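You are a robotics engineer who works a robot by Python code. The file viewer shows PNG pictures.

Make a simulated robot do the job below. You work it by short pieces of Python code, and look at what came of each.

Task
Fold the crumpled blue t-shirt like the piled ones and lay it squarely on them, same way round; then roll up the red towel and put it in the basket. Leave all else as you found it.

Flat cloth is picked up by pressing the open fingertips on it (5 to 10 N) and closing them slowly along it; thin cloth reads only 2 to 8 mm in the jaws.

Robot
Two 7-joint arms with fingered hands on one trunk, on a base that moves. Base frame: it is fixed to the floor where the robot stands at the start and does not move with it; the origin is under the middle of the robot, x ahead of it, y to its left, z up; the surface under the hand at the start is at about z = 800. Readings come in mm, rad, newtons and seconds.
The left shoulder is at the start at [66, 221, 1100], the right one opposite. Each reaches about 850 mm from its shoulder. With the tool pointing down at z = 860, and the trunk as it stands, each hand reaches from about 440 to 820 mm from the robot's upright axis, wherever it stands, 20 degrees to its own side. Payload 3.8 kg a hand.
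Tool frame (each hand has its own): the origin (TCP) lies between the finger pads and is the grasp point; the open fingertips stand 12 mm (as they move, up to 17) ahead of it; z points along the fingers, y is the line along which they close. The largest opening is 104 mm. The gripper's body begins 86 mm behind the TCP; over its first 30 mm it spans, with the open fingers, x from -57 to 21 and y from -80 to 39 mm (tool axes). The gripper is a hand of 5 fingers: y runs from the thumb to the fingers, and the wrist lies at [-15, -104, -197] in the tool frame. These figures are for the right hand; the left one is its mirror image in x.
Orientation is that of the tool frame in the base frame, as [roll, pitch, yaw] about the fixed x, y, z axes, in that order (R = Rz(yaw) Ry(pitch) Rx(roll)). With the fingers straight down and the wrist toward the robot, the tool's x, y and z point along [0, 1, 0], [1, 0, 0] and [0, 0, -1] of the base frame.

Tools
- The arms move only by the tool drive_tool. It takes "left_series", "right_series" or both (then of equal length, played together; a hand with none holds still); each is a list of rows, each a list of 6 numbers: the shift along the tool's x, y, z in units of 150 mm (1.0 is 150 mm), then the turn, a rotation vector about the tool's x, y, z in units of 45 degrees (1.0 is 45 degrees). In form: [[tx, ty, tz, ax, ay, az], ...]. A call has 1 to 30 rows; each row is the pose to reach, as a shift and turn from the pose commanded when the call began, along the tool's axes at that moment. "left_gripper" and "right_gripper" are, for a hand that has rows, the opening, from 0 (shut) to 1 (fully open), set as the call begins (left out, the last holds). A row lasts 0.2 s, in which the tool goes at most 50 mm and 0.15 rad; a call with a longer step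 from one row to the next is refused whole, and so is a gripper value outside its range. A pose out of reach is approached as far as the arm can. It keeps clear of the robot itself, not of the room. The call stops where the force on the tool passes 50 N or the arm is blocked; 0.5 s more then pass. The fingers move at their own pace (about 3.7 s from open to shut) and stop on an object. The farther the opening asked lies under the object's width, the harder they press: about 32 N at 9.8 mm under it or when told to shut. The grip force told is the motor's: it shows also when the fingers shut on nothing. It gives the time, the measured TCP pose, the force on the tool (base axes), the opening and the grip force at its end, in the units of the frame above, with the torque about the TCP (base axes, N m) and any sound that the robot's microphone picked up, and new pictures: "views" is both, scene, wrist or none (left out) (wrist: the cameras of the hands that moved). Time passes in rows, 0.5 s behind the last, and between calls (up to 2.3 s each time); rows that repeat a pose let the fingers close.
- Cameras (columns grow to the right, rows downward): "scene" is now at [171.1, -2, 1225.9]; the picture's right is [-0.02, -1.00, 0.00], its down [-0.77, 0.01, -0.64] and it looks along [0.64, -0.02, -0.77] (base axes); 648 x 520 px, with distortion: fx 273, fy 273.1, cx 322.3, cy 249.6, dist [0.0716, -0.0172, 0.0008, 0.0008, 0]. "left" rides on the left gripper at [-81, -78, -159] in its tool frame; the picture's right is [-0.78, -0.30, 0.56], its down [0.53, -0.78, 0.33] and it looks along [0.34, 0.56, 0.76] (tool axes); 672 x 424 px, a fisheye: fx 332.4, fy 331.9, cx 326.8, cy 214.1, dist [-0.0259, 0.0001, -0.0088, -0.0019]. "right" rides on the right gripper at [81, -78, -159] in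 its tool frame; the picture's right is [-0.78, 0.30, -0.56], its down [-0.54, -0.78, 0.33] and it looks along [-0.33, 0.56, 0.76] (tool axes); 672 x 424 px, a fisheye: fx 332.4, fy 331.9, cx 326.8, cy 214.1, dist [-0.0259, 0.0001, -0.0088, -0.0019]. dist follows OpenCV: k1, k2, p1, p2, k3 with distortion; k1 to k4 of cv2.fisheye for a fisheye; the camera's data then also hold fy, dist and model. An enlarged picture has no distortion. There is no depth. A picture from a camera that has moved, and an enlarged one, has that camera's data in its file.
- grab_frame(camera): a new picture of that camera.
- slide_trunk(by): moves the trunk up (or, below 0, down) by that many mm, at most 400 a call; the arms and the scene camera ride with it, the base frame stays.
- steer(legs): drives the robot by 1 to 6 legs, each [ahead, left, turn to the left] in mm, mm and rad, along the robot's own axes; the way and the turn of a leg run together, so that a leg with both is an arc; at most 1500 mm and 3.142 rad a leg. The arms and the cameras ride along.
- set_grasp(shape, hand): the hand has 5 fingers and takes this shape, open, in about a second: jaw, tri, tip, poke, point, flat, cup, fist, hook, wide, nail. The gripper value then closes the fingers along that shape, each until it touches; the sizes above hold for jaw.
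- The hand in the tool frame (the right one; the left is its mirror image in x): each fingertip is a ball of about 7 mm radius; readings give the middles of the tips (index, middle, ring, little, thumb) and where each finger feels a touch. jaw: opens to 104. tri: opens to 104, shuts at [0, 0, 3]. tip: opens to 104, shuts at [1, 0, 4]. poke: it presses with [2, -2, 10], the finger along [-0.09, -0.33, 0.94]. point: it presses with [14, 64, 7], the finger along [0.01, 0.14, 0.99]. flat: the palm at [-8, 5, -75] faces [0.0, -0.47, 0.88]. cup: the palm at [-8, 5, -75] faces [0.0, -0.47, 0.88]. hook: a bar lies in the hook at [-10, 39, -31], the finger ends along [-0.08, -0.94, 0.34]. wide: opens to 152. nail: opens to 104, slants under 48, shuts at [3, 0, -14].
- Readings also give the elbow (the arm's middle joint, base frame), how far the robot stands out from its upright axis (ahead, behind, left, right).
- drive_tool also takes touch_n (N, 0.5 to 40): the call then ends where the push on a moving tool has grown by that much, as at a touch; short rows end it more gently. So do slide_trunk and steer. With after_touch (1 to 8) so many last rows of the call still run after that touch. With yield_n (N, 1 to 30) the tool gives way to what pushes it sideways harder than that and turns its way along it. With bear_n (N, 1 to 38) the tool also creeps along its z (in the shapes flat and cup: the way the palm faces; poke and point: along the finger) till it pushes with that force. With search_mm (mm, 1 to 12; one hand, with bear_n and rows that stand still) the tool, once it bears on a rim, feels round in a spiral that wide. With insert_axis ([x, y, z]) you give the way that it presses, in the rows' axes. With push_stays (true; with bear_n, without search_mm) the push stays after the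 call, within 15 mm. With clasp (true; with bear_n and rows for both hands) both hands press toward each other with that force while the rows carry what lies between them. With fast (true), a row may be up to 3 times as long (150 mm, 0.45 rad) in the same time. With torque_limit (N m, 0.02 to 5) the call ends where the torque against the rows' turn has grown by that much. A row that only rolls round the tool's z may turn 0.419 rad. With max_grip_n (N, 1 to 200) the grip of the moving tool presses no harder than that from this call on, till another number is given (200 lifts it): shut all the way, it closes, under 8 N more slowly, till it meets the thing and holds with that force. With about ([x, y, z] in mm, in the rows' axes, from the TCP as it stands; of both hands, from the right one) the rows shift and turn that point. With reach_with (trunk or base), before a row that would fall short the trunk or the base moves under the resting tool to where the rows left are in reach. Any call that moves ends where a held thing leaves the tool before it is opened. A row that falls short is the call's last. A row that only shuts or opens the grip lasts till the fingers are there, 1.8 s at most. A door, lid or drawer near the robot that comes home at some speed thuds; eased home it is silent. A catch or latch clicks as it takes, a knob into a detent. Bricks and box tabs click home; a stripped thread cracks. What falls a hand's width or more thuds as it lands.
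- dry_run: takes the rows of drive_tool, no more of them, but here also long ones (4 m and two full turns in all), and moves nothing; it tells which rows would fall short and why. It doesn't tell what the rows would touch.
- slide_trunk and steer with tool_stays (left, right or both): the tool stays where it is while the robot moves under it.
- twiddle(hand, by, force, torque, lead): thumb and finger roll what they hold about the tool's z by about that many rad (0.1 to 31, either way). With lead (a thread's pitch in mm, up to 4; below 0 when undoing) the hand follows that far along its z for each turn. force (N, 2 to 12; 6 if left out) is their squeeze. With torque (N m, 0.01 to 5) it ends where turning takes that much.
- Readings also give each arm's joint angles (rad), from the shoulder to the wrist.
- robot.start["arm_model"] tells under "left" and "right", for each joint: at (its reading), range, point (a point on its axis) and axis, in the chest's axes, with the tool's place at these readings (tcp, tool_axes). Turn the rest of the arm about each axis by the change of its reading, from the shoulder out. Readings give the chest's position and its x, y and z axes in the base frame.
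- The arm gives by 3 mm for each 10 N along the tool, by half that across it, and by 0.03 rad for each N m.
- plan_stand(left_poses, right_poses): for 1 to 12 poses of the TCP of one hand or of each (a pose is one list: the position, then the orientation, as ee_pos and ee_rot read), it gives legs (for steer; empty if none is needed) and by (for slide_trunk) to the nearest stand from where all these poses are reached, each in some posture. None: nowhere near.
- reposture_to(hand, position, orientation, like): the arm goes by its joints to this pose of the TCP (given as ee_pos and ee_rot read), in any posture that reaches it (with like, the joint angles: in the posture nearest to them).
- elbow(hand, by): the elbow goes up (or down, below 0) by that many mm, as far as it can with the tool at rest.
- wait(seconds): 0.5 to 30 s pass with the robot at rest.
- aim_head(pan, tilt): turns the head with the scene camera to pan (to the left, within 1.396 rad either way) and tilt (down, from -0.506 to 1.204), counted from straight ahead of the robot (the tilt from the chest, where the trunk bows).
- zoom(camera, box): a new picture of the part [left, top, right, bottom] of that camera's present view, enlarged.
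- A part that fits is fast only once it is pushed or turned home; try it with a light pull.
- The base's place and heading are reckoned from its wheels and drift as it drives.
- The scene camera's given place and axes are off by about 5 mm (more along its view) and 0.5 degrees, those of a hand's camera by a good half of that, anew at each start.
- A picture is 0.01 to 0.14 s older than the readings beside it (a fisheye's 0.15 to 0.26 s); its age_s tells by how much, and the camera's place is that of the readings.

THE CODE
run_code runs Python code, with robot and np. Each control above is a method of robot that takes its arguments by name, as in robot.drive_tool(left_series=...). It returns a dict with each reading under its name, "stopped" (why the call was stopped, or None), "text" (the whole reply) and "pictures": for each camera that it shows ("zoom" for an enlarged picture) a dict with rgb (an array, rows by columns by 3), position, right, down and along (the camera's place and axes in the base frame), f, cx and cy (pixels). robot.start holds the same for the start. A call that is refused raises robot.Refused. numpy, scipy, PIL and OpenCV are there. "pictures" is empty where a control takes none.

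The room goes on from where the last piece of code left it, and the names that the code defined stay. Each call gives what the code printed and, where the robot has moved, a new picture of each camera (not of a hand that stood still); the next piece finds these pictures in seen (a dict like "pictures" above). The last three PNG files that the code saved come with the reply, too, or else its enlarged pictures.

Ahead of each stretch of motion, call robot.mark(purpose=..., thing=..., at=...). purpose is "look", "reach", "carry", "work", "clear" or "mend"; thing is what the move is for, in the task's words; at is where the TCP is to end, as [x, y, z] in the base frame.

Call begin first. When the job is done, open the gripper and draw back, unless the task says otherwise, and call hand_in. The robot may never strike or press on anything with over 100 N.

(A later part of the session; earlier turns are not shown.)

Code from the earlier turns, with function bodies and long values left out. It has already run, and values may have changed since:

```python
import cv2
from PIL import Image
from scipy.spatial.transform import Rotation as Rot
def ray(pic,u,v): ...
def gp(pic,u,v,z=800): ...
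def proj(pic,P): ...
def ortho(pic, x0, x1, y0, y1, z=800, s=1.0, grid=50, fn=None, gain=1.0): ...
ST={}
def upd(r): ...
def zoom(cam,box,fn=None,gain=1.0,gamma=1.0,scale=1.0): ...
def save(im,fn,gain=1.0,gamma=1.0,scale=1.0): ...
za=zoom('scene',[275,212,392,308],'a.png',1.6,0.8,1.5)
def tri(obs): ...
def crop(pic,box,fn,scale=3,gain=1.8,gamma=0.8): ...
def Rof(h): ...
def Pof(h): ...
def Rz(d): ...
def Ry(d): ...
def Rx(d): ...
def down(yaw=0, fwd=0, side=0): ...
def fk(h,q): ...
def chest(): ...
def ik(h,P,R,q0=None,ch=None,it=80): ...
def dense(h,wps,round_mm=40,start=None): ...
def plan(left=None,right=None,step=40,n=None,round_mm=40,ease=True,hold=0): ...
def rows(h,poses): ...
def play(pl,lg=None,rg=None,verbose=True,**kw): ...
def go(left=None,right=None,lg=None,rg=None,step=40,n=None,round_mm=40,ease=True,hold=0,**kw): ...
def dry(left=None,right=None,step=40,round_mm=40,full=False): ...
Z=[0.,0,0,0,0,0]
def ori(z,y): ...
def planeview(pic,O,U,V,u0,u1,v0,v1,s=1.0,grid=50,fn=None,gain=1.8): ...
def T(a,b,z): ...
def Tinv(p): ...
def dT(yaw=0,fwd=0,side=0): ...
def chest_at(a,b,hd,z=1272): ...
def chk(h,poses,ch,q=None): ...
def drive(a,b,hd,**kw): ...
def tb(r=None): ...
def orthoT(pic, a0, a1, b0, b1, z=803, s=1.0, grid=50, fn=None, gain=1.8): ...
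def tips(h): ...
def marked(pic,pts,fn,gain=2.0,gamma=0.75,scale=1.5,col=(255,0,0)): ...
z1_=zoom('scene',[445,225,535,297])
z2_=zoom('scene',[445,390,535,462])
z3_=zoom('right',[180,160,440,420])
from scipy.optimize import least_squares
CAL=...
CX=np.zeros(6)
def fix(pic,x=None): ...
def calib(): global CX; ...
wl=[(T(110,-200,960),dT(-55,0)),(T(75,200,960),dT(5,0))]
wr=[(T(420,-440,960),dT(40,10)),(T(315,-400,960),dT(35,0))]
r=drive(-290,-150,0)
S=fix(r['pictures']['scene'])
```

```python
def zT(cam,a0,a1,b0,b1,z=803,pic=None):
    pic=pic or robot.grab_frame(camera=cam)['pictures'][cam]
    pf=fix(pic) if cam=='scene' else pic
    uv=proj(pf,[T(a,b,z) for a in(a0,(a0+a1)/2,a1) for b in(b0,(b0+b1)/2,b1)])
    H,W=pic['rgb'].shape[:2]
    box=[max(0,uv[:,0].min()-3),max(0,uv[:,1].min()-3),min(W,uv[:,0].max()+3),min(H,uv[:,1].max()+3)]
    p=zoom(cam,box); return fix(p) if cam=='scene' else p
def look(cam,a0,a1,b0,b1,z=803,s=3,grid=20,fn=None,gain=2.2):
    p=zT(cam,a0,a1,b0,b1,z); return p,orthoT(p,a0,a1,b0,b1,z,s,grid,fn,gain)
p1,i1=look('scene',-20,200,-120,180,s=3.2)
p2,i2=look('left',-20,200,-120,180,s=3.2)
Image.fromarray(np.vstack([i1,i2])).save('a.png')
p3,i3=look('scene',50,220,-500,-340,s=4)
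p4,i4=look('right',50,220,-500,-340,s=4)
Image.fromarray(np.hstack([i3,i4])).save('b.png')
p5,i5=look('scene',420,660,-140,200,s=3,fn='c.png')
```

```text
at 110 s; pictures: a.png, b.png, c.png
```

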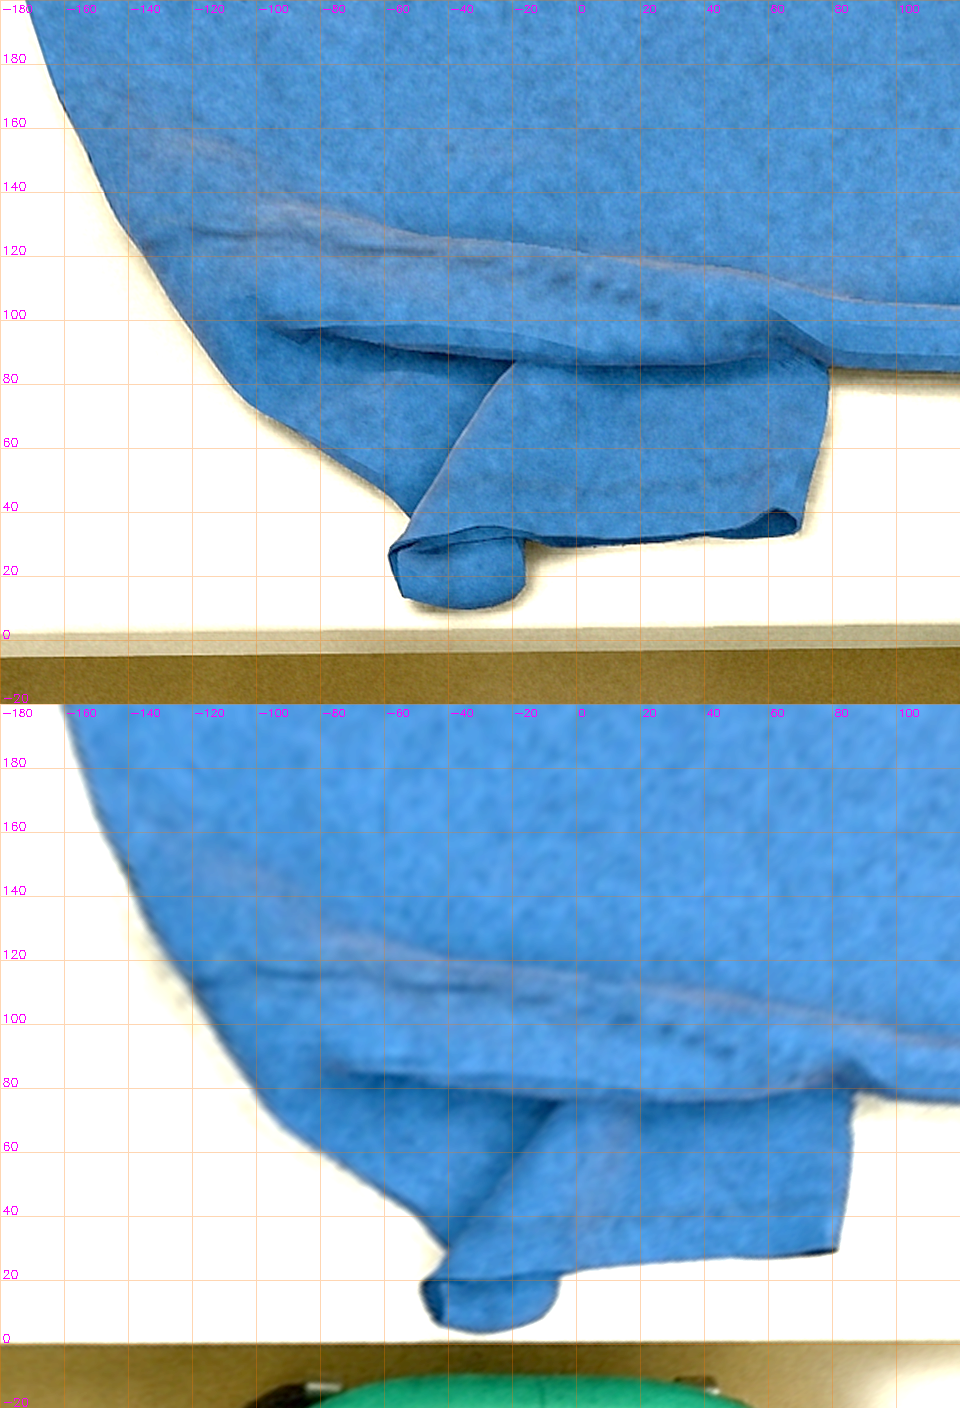

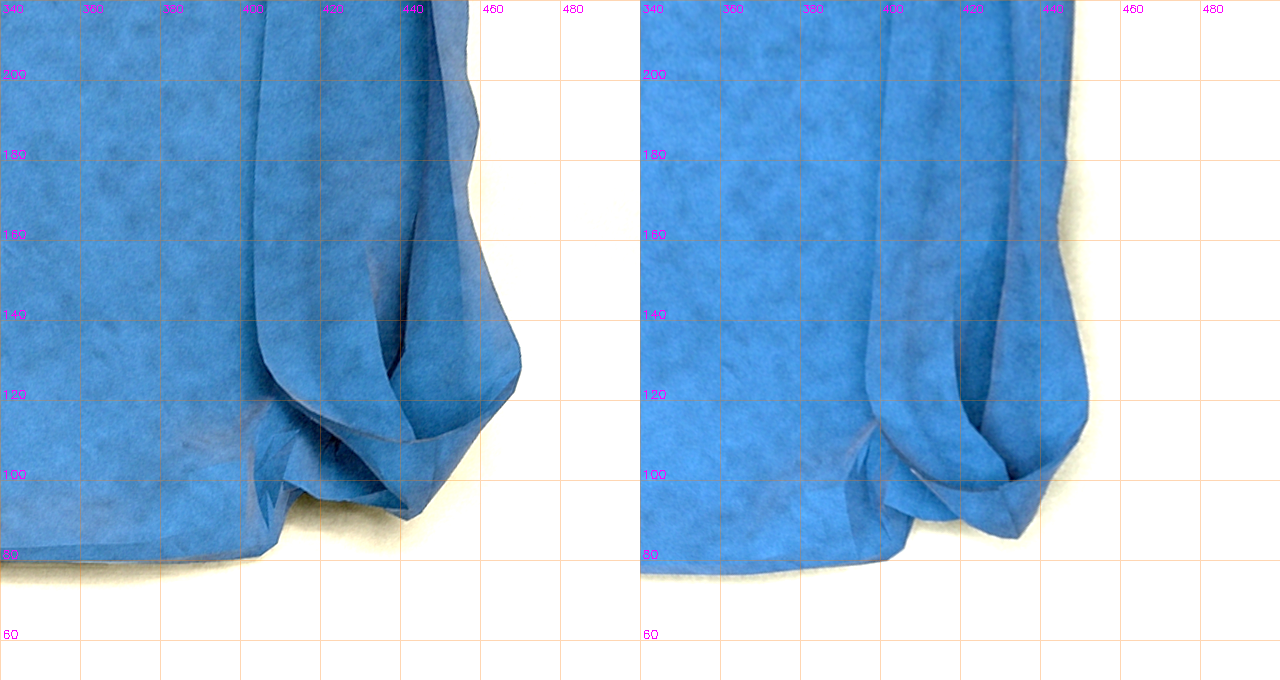

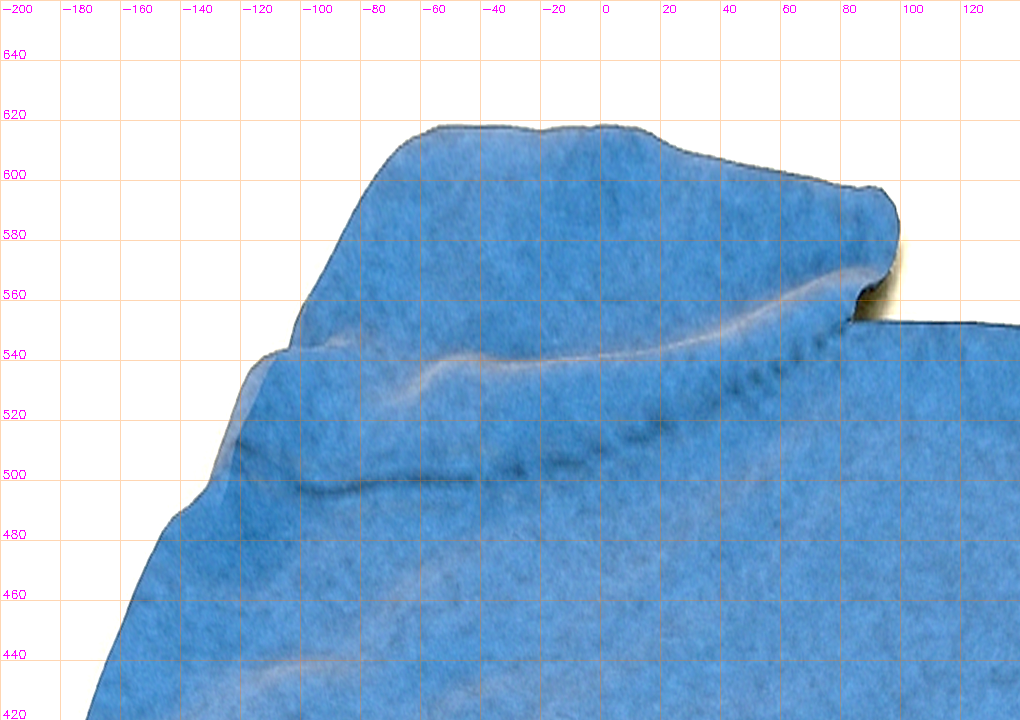

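```python
robot.mark(purpose="reach", thing="near sleeve tip and near hem corner of the blue t-shirt", at=[float(v) for v in T(15,33,812)])
wl=[(T(40,60,900),dT(-60,0)),(T(15,33,858),dT(-85,0))]; wr=[(T(105,-445,905),dT(10,0)),(T(90,-432,865),dT(5,0))]
r=dry(wl,wr)
r=go(wl,wr,lg=0.62,rg=0.45,step=35)
p2,i2=look('left',-40,120,-60,100,z=808,s=4)
p4,i4=look('right',30,190,-510,-350,z=812,s=4)
Image.fromarray(np.hstack([i2,i4])).save('a.png')
save(p2['rgb'],'b.png',2.0,0.8,1.3); save(p4['rgb'],'c.png',2.0,0.8,1.3)
```

```text
dry 13 rows: every row is in reach
left fingertips at the last pose, as now bent (base frame): [[291.0, -401.0, 854.0], [308.0, -399.0, 854.0], [319.0, -357.0, 913.0], [330.0, -353.0, 920.0], [291.0, -333.0, 855.0]]
right fingertips at the last pose, as now bent (base frame): [[427.0, -814.0, 861.0], [430.0, -832.0, 861.0], [392.0, -853.0, 920.0], [393.0, -864.0, 927.0], [362.0, -832.0, 862.0]]
t 113.5 stop None | base T [-293. -154.] -0.9 chest z 1272.6
  left T [ 15.5  32.2 858.7] z [-0. -0. -1.] y [ 0.09 -1.    0.  ] F [0.2, 0.5, 0.0] w 63.5 gf 0.0 elb [-205.  340. 1185.] q [ 0.54  1.29 -1.1   2.07  1.62 -0.76 -1.  ]
  right T [  90.6 -433.   864.6] z [-0.  0. -1.] y [ 1.    0.09 -0.  ] F [0.3, -0.2, 0.0] w 46.4 gf 0.0 elb [-274. -640. 1145.] q [-0.16  1.17 -0.36  2.16  0.46 -0.87  0.81]
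at 113 s; pictures: scene, right, left, a.png, b.png, c.png
```

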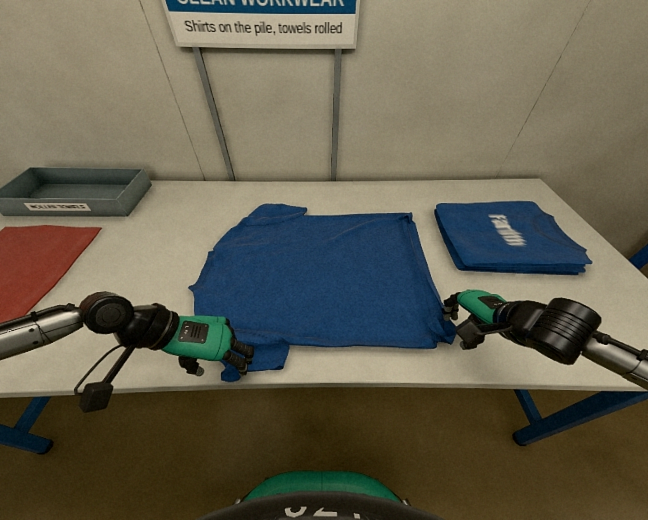

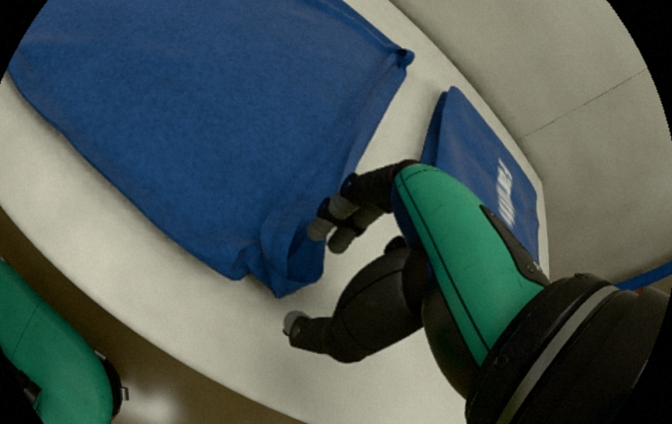

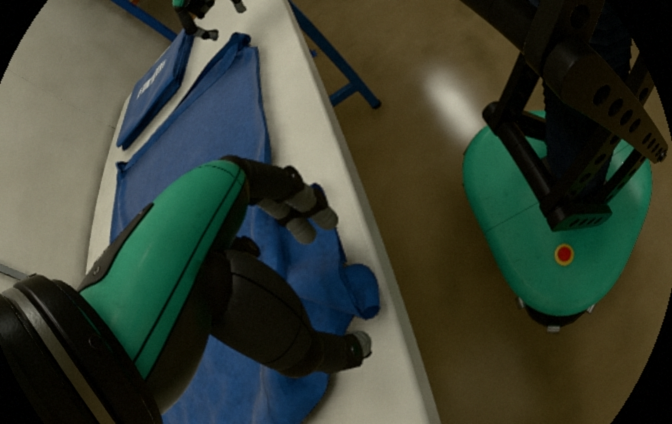

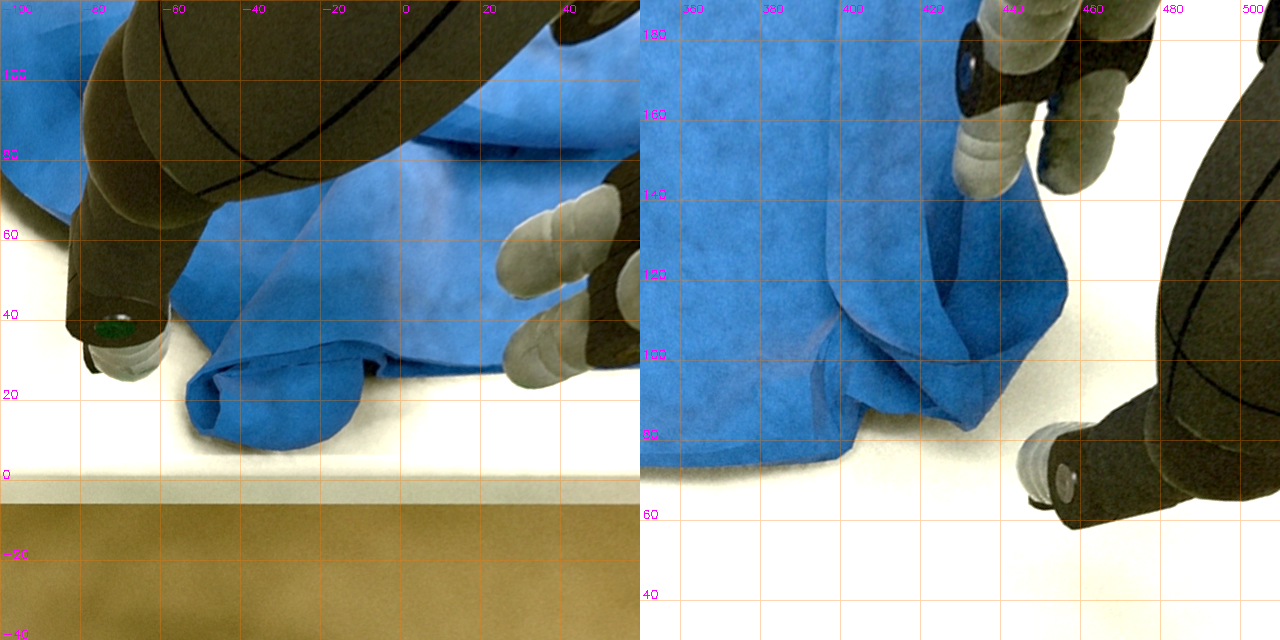

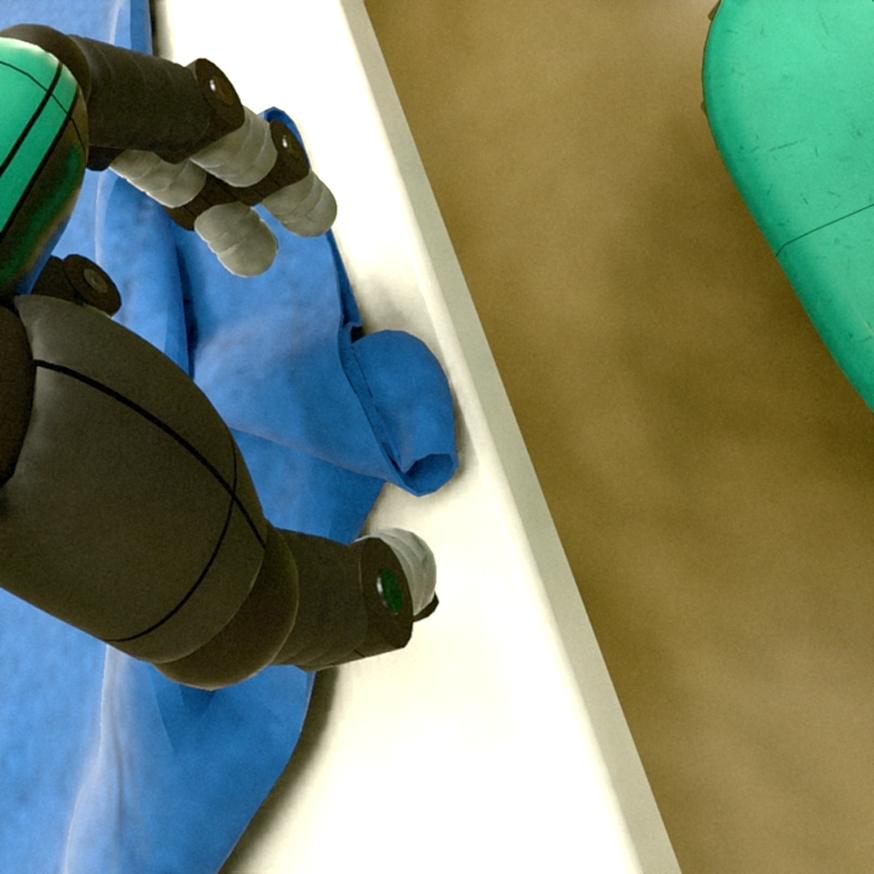

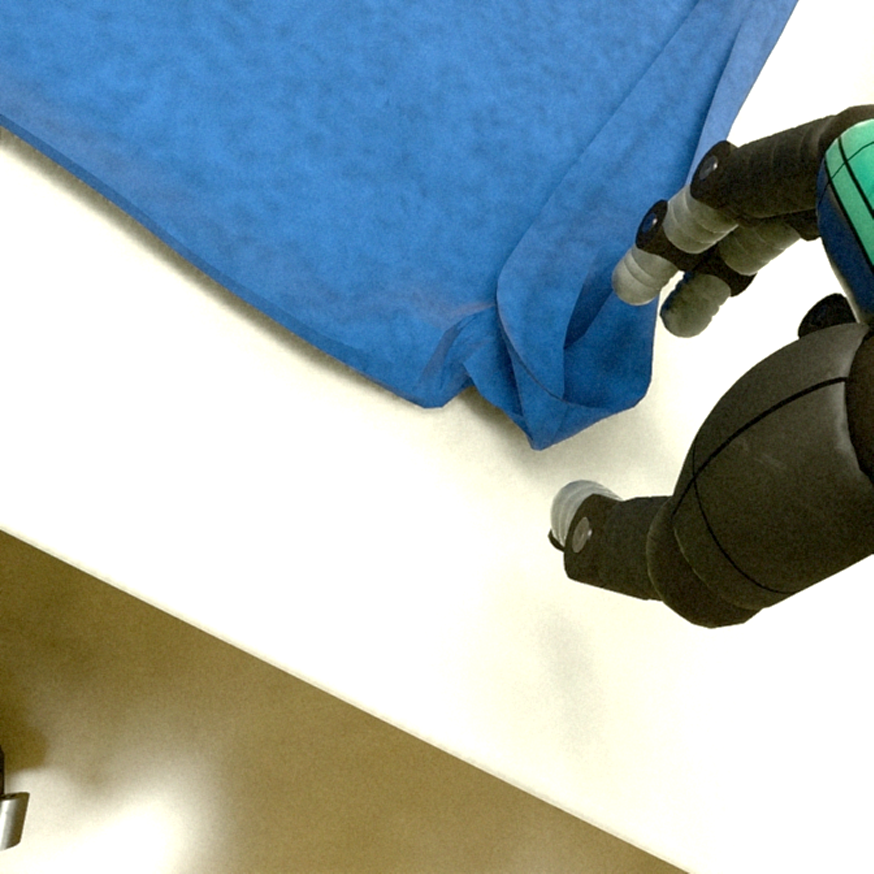

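```python
wl=[(T(14,31,840),dT(-88,0)),(T(13,31,824),dT(-88,0))]; wr=[(T(86,-431,856),dT(80,0)),(T(86,-431,824),dT(85,0))]
r=go(wl,wr,rg=0.36,step=40,round_mm=8)
p4,i4=look('right',30,190,-510,-350,z=820,s=4)
save(p4['rgb'],'a.png',2.0,0.8,1.2)
r=go([(T(13,31,804),None)],step=6,ease=False,touch_n=3)
p2,i2=look('left',-40,120,-60,100,z=808,s=4)
save(p2['rgb'],'b.png',2.0,0.8,1.2)
```

```text
t 116.9 stop None | base T [-293. -154.] -0.9 chest z 1272.6
  left T [ 12.5  30.9 823.7] z [ 0. -0. -1.] y [ 0.04 -1.    0.  ] F [0.3, 0.3, 0.0] w 63.5 gf 0.1 elb [-199.  331. 1165.] q [ 0.51  1.22 -1.12  1.97  1.62 -0.76 -1.11]
  right T [  85.8 -431.6  823.9] z [-0. -0. -1.] y [ 0.09  1.   -0.  ] F [0.1, -0.3, 0.0] w 37.2 gf 0.1 elb [-210. -619. 1121.] q [ 0.3   1.04 -0.64  1.61  1.69 -1.1  -1.38]
t 118.3 stop stopped in row 4 (left hand): the force on the tool changed by as much as was asked; the commanded pose now lies on the row's line, as far along as the tool got | base T [-293. -154.] -0.9 chest z 1272.5
  left T [ 13.4  30.4 811.6] z [ 0. -0. -1.] y [ 0.04 -1.    0.  ] F [-0.3, 0.5, 2.2] w 63.8 gf 0.0 elb [-198.  327. 1157.] q [ 0.49  1.19 -1.13  1.94  1.62 -0.75 -1.13]
  right T [  86.  -431.5  824. ] z [-0. -0. -1.] y [ 0.09  1.   -0.  ] F [0.1, 0.0, -0.1] w 37.2 gf 0.1 elb [-210. -619. 1121.] q [ 0.3   1.04 -0.64  1.61  1.69 -1.1  -1.38]
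   | left_touch: [-, [9.6, 38.3, 12.4], -, -, -]
at 118 s; pictures: scene, right, left, a.png, b.png
```

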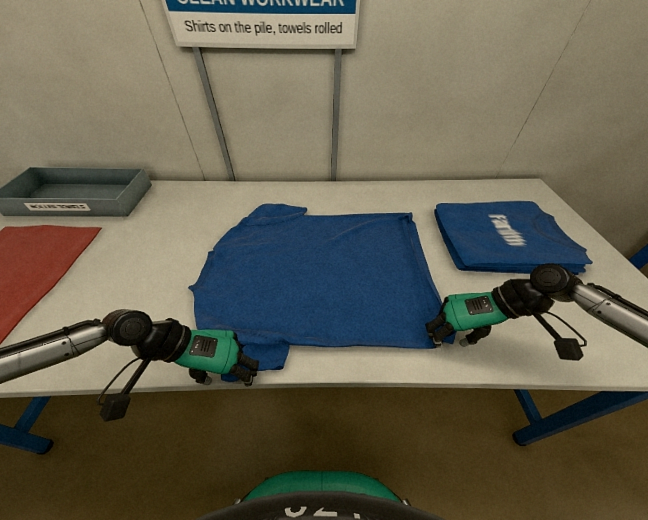

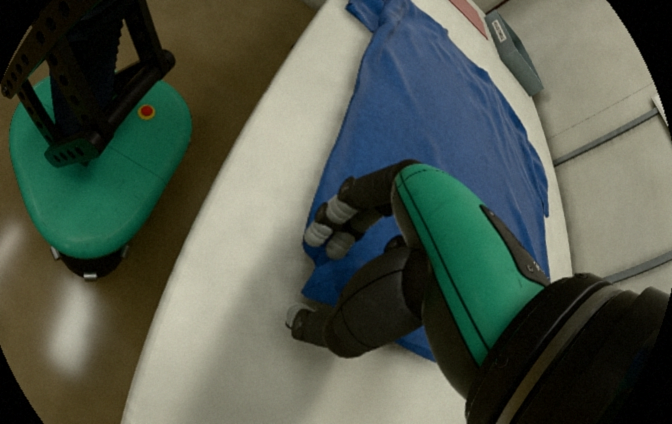

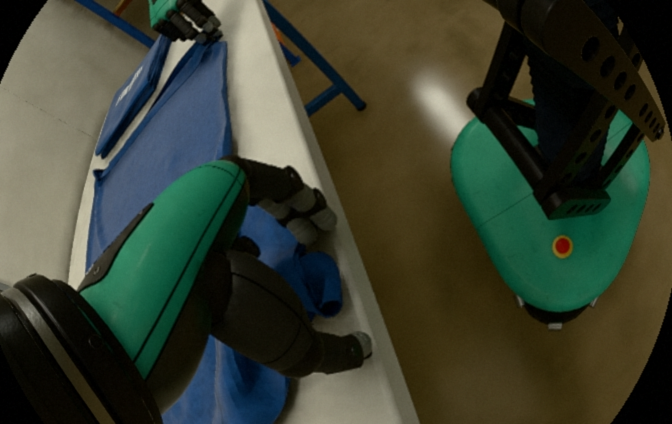

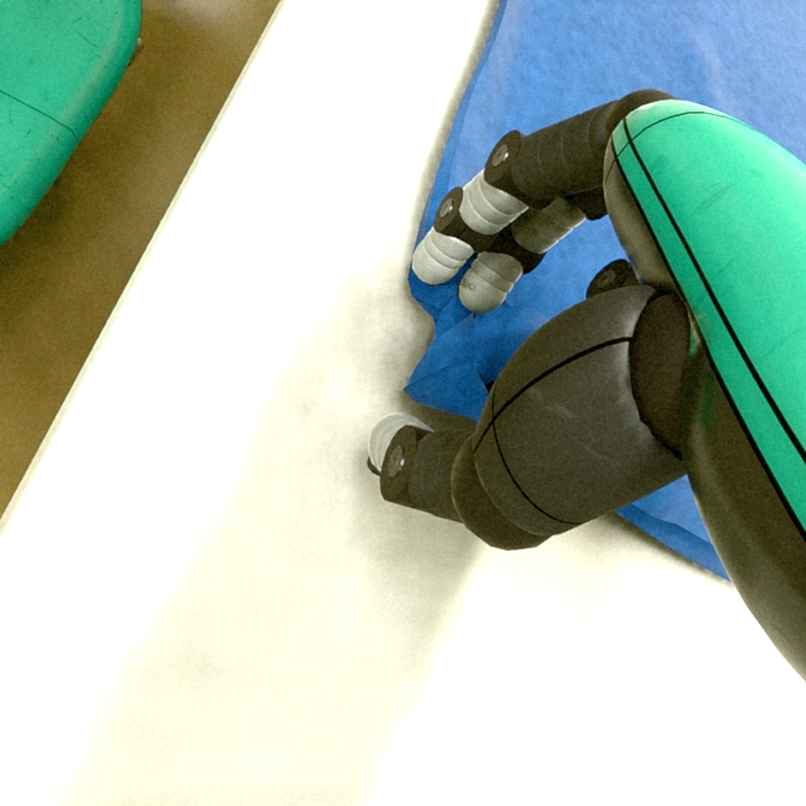

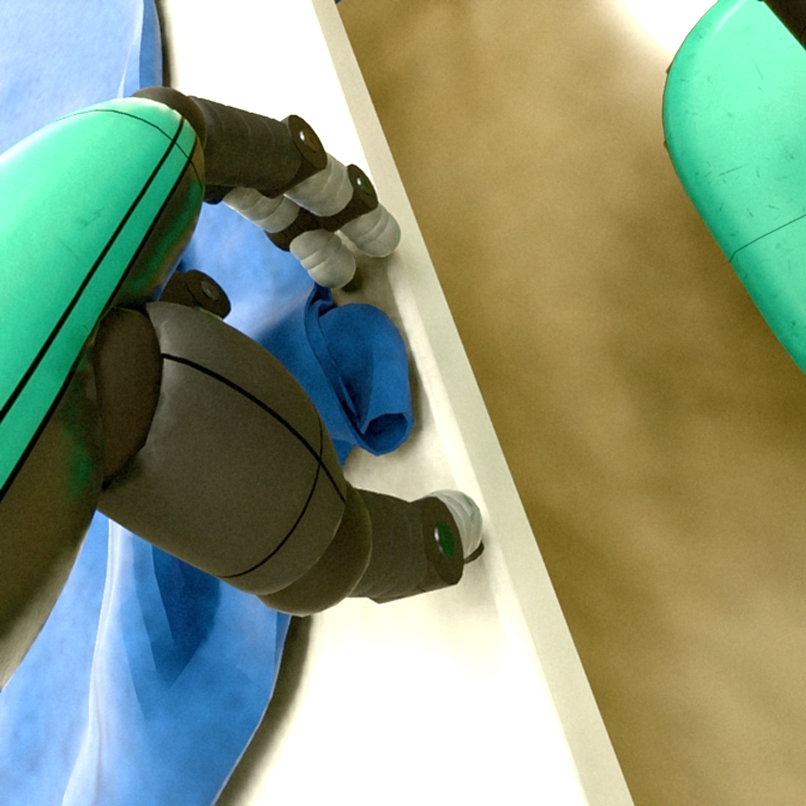

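```python
r=go([(T(18,31,812),dT(-88,0))],[(T(90,-431,819),dT(85,0))],n=2,ease=False,verbose=False)
r=robot.drive_tool(left_series=[Z]*3,right_series=[Z]*3,left_gripper=0,right_gripper=0); tb(r)
print(ST['left_fingertips'],ST['right_fingertips'])
a=zoom('left',[260,170,460,370]); b=zoom('right',[210,170,410,370])
save(np.hstack([a['rgb'],b['rgb']]),'a.png',2.0,0.8)
```

```text
t 123.0 stop None | base T [-293. -154.] -0.9 chest z 1272.6
  left T [ 18.1  31.4 812.3] z [ 0.  0. -1.] y [ 0.04 -1.   -0.  ] F [0.6, -0.2, 3.2] w 0.0 gf 32.5 elb [-196.  326. 1157.] q [ 0.5   1.18 -1.13  1.93  1.61 -0.76 -1.12]
  right T [  89.6 -431.   819.2] z [-0. -0. -1.] y [ 0.09  1.   -0.  ] F [0.2, -0.2, -0.1] w 0.0 gf 32.3 elb [-207. -616. 1117.] q [ 0.32  1.02 -0.64  1.59  1.68 -1.11 -1.39]
   | left_touch: [-, [12.1, 0.8, 13.0], -, -, -]
[[-8.6, -2.5, 2.4], [7.8, 2.2, 4.4], [23.8, -6.0, -63.4], [36.5, -7.4, -69.3], [1.0, -5.7, 2.6]] [[8.2, -1.5, 3.0], [-9.1, 8.8, 4.7], [-25.1, -4.0, -66.1], [-37.6, -5.8, -71.4], [-1.5, -3.3, 3.6]]
at 123 s; pictures: scene, right, left, a.png
```

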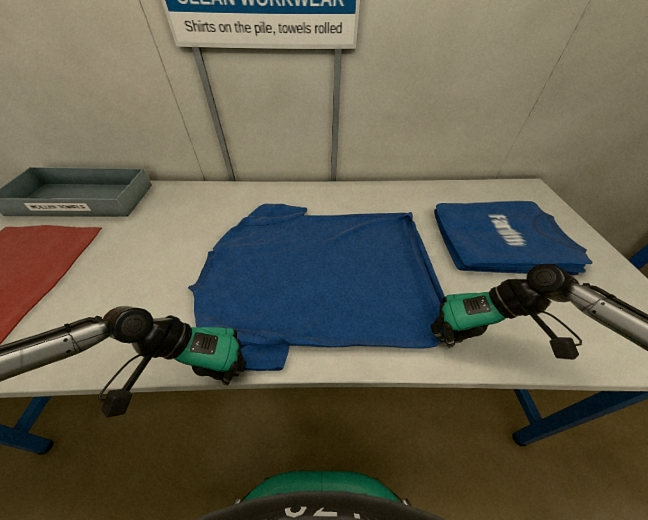

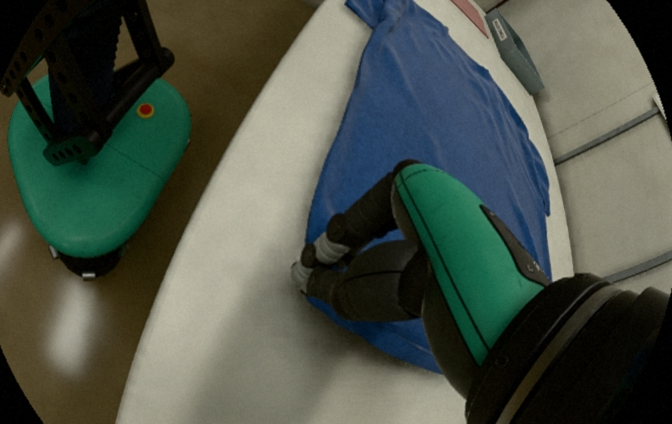

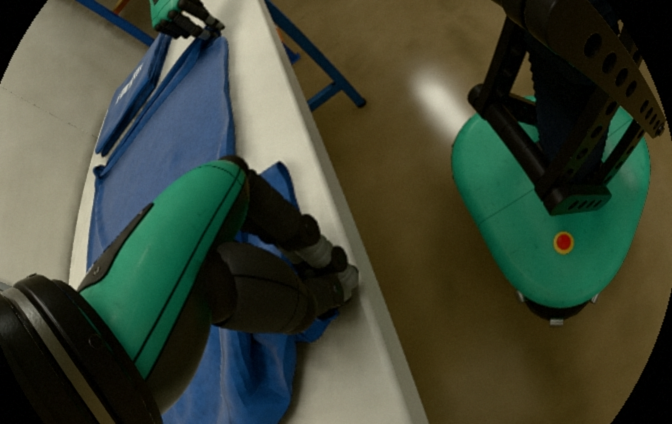

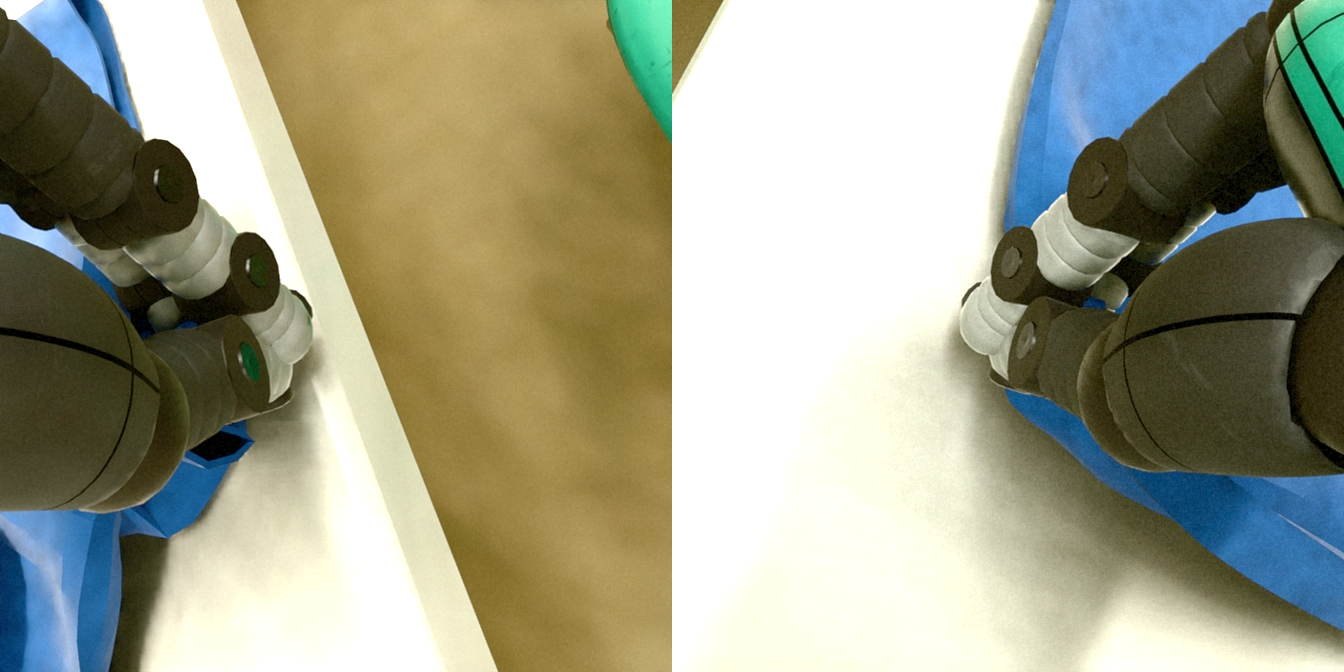

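```python
robot.mark(purpose="work", thing="blue t-shirt: straighten the near side", at=[float(v) for v in T(-10,45,860)])
r=go([(T(12,33,835),dT(-88,0)),(T(-12,45,862),dT(-88,0))],[(T(88,-440,835),dT(85,0)),(T(88,-455,848),dT(85,0))],step=12,round_mm=8)
p1,i1=look('scene',-40,260,-520,220,s=1.6,grid=50,fn='a.png')
a=zoom('left',[200,120,500,420]); b=zoom('right',[180,120,480,420])
save(np.hstack([a['rgb'],b['rgb']]),'b.png',2.0,0.8)
```

```text
t 125.1 stop None | base T [-293. -154.] -0.9 chest z 1272.6
  left T [-11.4  45.3 861.6] z [-0.  0. -1.] y [ 0.03 -1.   -0.  ] F [0.5, -0.8, 0.0] w 0.0 gf 32.0 elb [-219.  348. 1203.] q [ 0.49  1.37 -1.09  2.13  1.67 -0.75 -1.09]
  right T [  88.7 -455.4  848.2] z [-0. -0. -1.] y [ 0.09  1.   -0.  ] F [0.5, 0.8, -0.5] w 0.0 gf 32.5 elb [-215. -629. 1137.] q [ 0.3   1.1  -0.59  1.62  1.75 -1.15 -1.4 ]
at 125 s; pictures: scene, right, left, a.png, b.png
```

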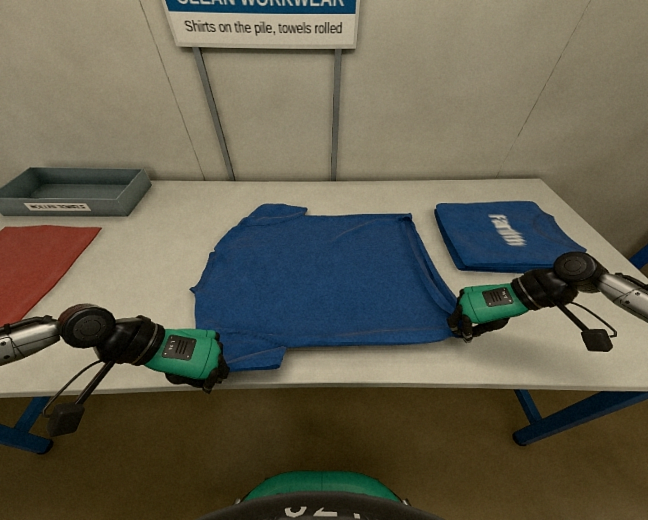

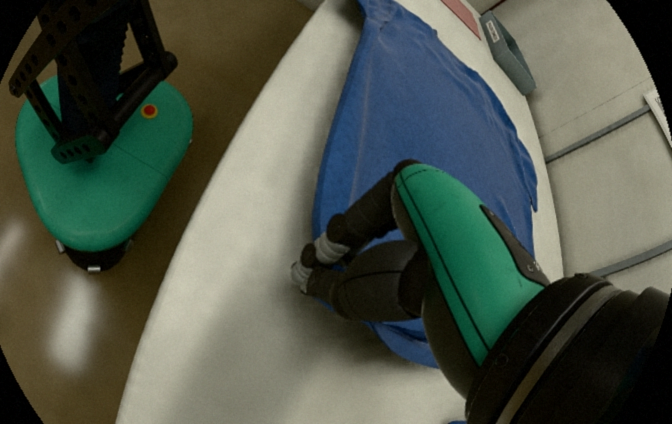

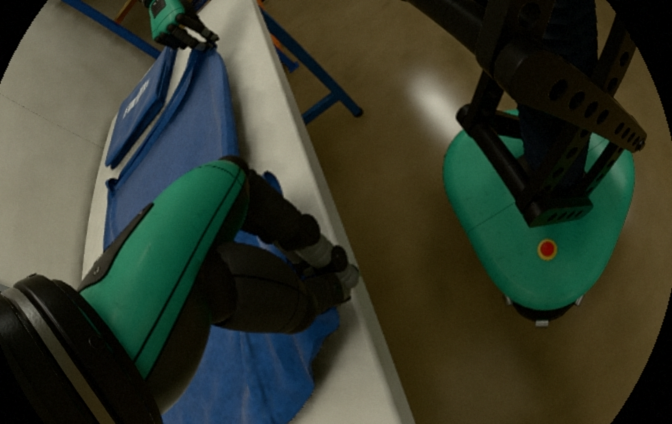

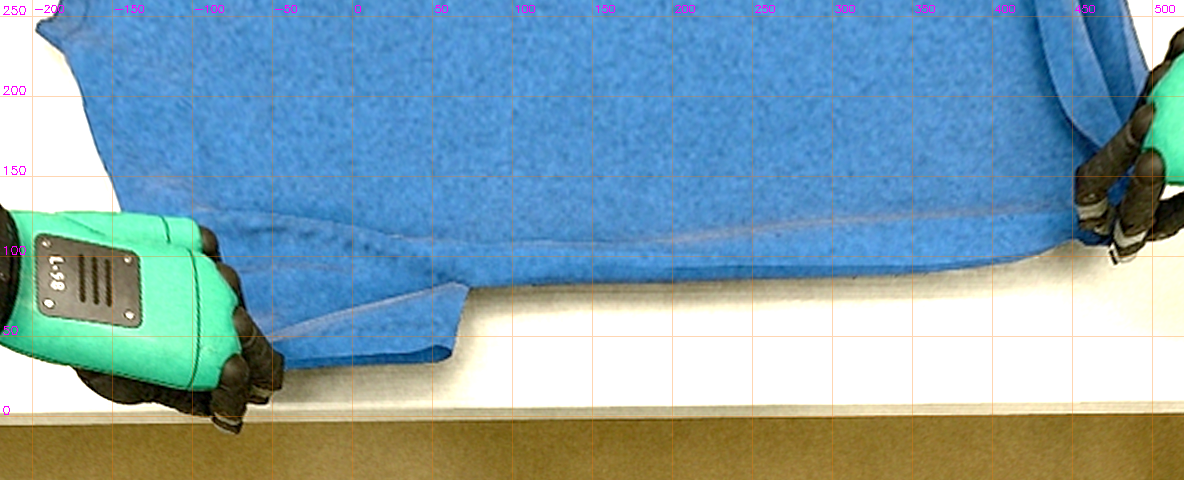

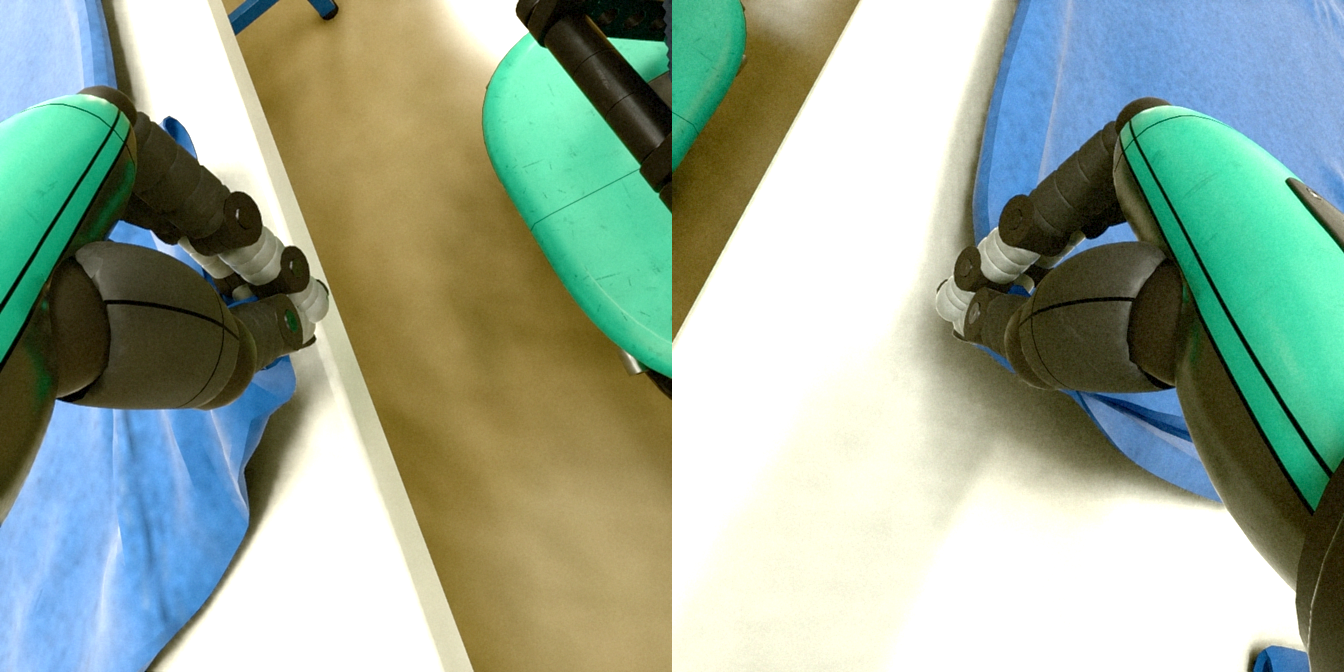

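```python
pp=zT('scene',280,660,-900,-500,z=820)
for n,(u,v) in {}.items(): pass
save(pp['rgb'],'a.png',2.0,0.8,1.6)
orthoT(pp,260,660,-920,-480,z=835,s=2,grid=20,fn='b.png',gain=2.0)
PILE1=pp
robot.mark(purpose="work", thing="blue t-shirt: fold the near side in", at=[float(v) for v in T(358,45,828)])
wl=[(T(30,45,905),dT(-85,0)),(T(95,45,940),dT(-82,0))]; wr=[(T(97,-454,862),dT(85,0)),(T(112,-453,874),dT(83,0))]
r=go(wl,wr,step=22)
r=drive(-203,-154,0)
```

```text
t 127.6 stop None | base T [-293. -154.] -0.9 chest z 1272.6
  left T [ 94.8  45.5 939.4] z [-0.  0. -1.] y [ 0.14 -0.99 -0.  ] F [-0.2, -0.3, 0.0] w 0.0 gf 32.2 elb [-177.  331. 1184.] q [ 0.7   1.21 -0.94  1.95  1.73 -1.02 -0.93]
  right T [ 111.6 -453.   873.6] z [ 0. -0. -1.] y [ 0.12  0.99 -0.  ] F [0.0, 0.6, -0.2] w 0.0 gf 32.1 elb [-203. -626. 1137.] q [ 0.38  1.08 -0.58  1.61  1.73 -1.19 -1.33]
t 129.7 stop None | base T [-206. -154.] 0.4 chest z 1272.6
  left T [180.3  51.8 939. ] z [-0.  0. -1.] y [ 0.16 -0.99 -0.  ] F [0.1, -0.5, -0.1] w 0.0 gf 31.8 elb [ -96.  334. 1184.] q [ 0.71  1.21 -0.94  1.95  1.73 -1.02 -0.93]
  right T [ 204.5 -446.4  873.1] z [ 0. -0. -1.] y [ 0.11  0.99 -0.  ] F [0.0, 0.5, -0.4] w 0.0 gf 32.0 elb [-108. -624. 1137.] q [ 0.38  1.08 -0.58  1.61  1.73 -1.19 -1.33]
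at 130 s; pictures: scene, right, left, a.png, b.png
```

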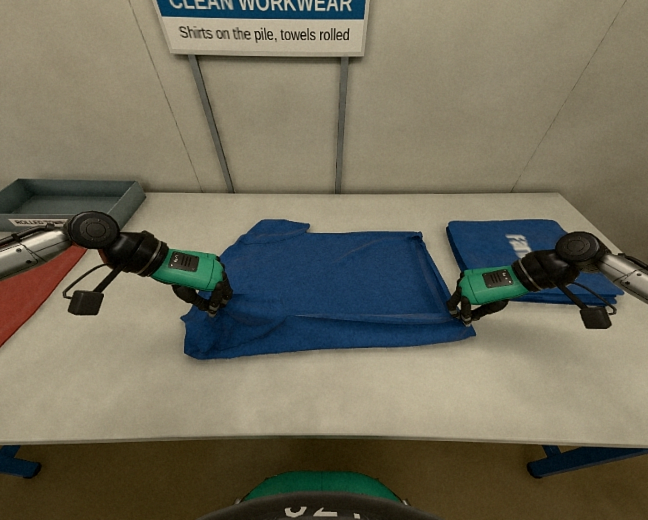

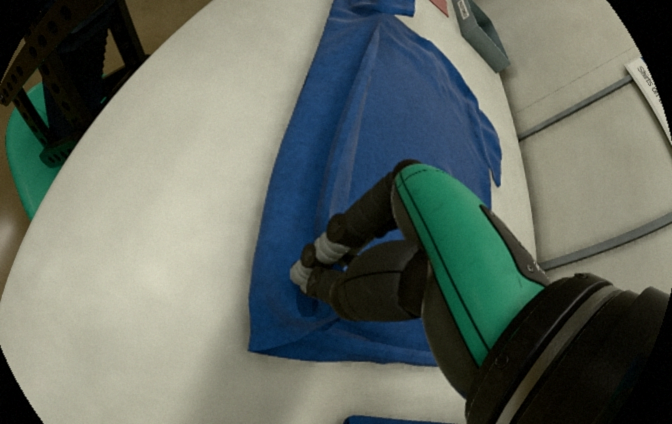

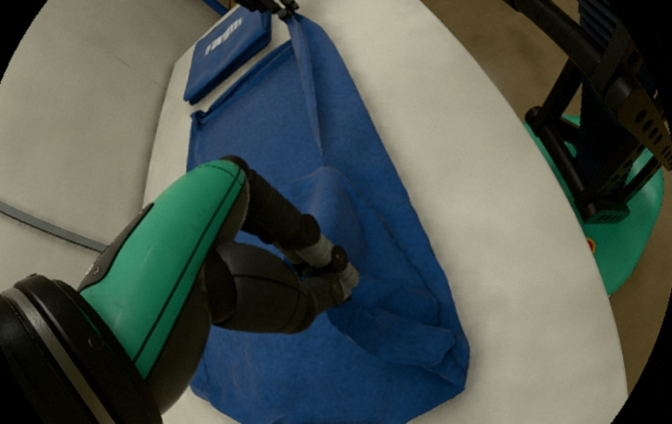

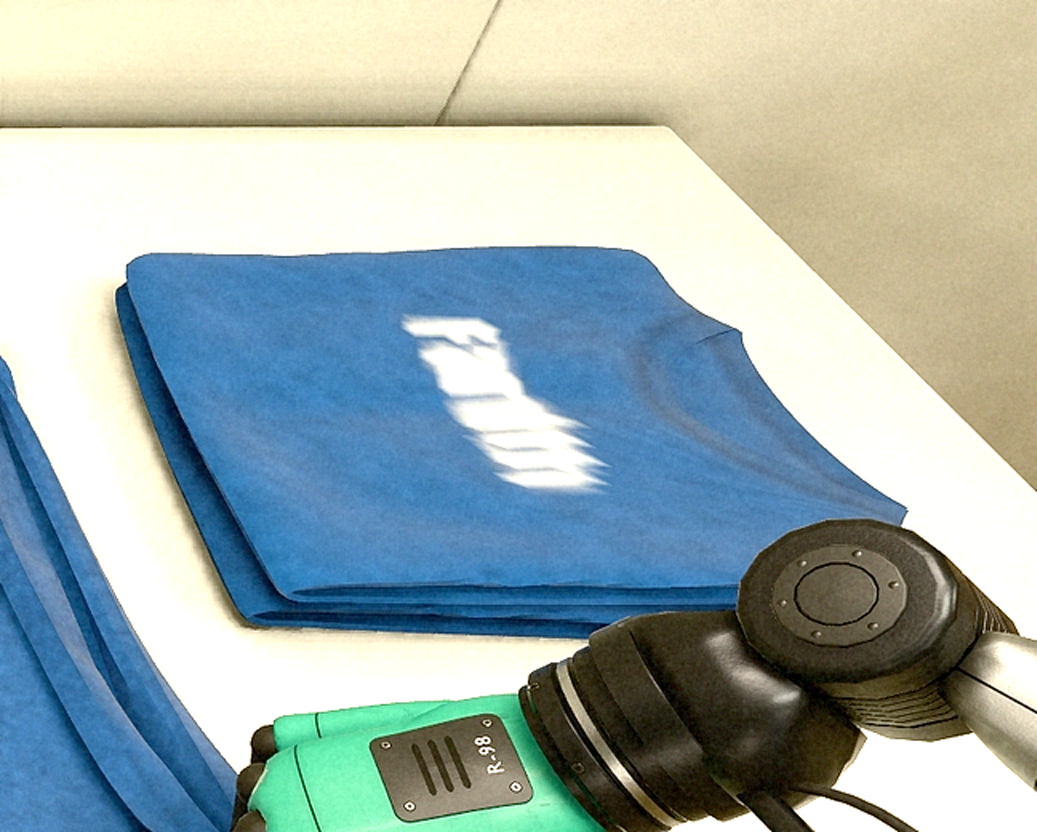

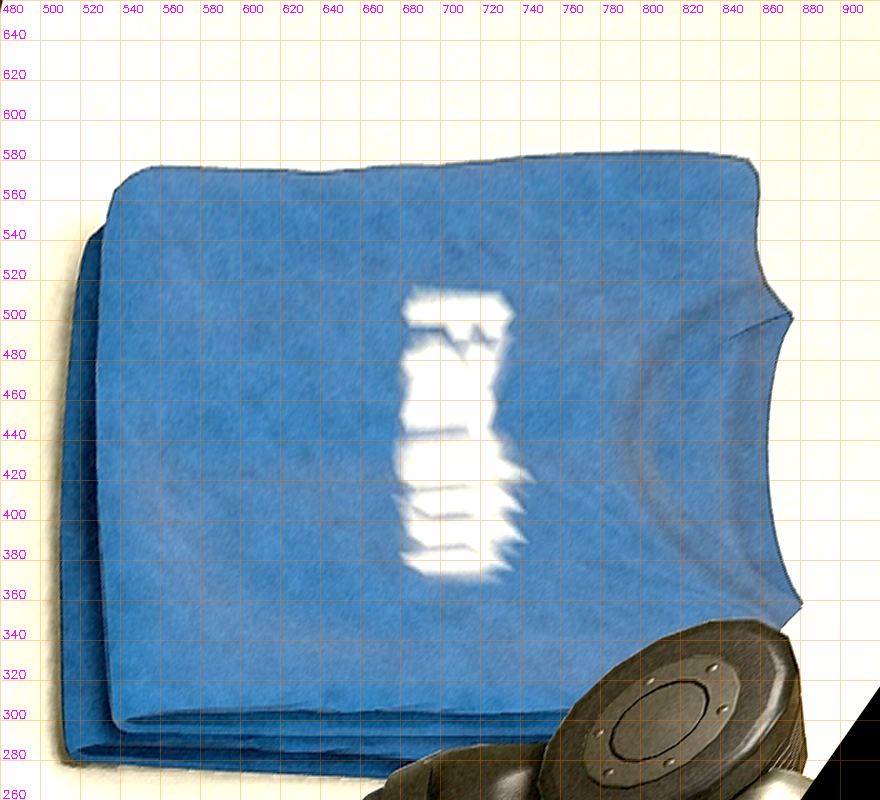

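```python
r=robot.slide_trunk(by=-130,tool_stays='both'); tb(r); print(ST['chest position'],ST['chest axes'])
print(down(-85,0,-20)[:,2],down(85,0,20)[:,2])
wl=[(T(285,48,905),dT(-75,0,-5)),(T(345,47,842),dT(-70,0,-15))]; wr=[(T(238,-450,860),dT(82,0,12)),(T(262,-450,835),dT(80,0,25))]
r=dry(wl,wr,step=20)
if 'every row is in reach' in r['text']:
    r=go(wl,wr,step=20)
p1,i1=look('scene',100,680,-540,240,s=1.4,grid=50,fn='a.png',gain=2.0)
```

```text
t 132.6 stop None | base T [-206. -154.] 0.4 chest z 1140.8
  left T [178.5  52.  940.8] z [-0.  0. -1.] y [ 0.16 -0.99 -0.  ] F [-0.1, -0.5, -0.1] w 0.0 gf 31.4 elb [ -85.  351. 1098.] q [ 0.95  1.38 -0.74  2.17  1.92 -1.21 -0.74]
  right T [ 202.8 -446.3  875.1] z [ 0. -0. -1.] y [ 0.11  0.99 -0.  ] F [-0.2, 0.3, -0.3] w 0.0 gf 32.0 elb [-106. -659. 1083.] q [ 0.42  1.4  -0.36  1.93  1.96 -1.25 -1.14]
[99.5, -563.3, 1140.8] [[0.9863, 0.0595, -0.1538], [-0.0602, 0.9982, 0.0], [0.1536, 0.0092, 0.9881]]
[-0.34071865 -0.02980902 -0.93969262] [-0.34071865  0.02980902 -0.93969262]
dry 12 rows: every row is in reach
left fingertips at the last pose, as now bent (base frame): [[616.0, -335.0, 841.0], [631.0, -334.0, 834.0], [660.0, -313.0, 897.0], [672.0, -307.0, 899.0], [622.0, -329.0, 838.0]]
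right fingertips at the last pose, as now bent (base frame): [[560.0, -836.0, 835.0], [576.0, -828.0, 826.0], [619.0, -845.0, 883.0], [631.0, -848.0, 883.0], [568.0, -838.0, 831.0]]
t 136.1 stop None | base T [-206. -154.] 0.4 chest z 1140.8
  left T [345.3  46.9 840.2] z [-0.24 -0.09 -0.97] y [ 0.34 -0.94  0.  ] F [-0.2, -0.7, 0.0] w 0.0 gf 32.4 elb [  50.  245. 1018.] q [ 1.13  0.72 -0.89  1.21  1.73 -1.42 -0.85]
  right T [ 262.3 -449.9  833.6] z [-0.42  0.07 -0.91] y [ 0.17  0.98 -0.  ] F [0.1, 0.7, 0.3] w 0.0 gf 31.9 elb [  10. -581. 1003.] q [ 0.92  0.85 -0.63  1.22  1.77 -1.77 -1.03]
at 136 s; pictures: scene, right, left, a.png
```

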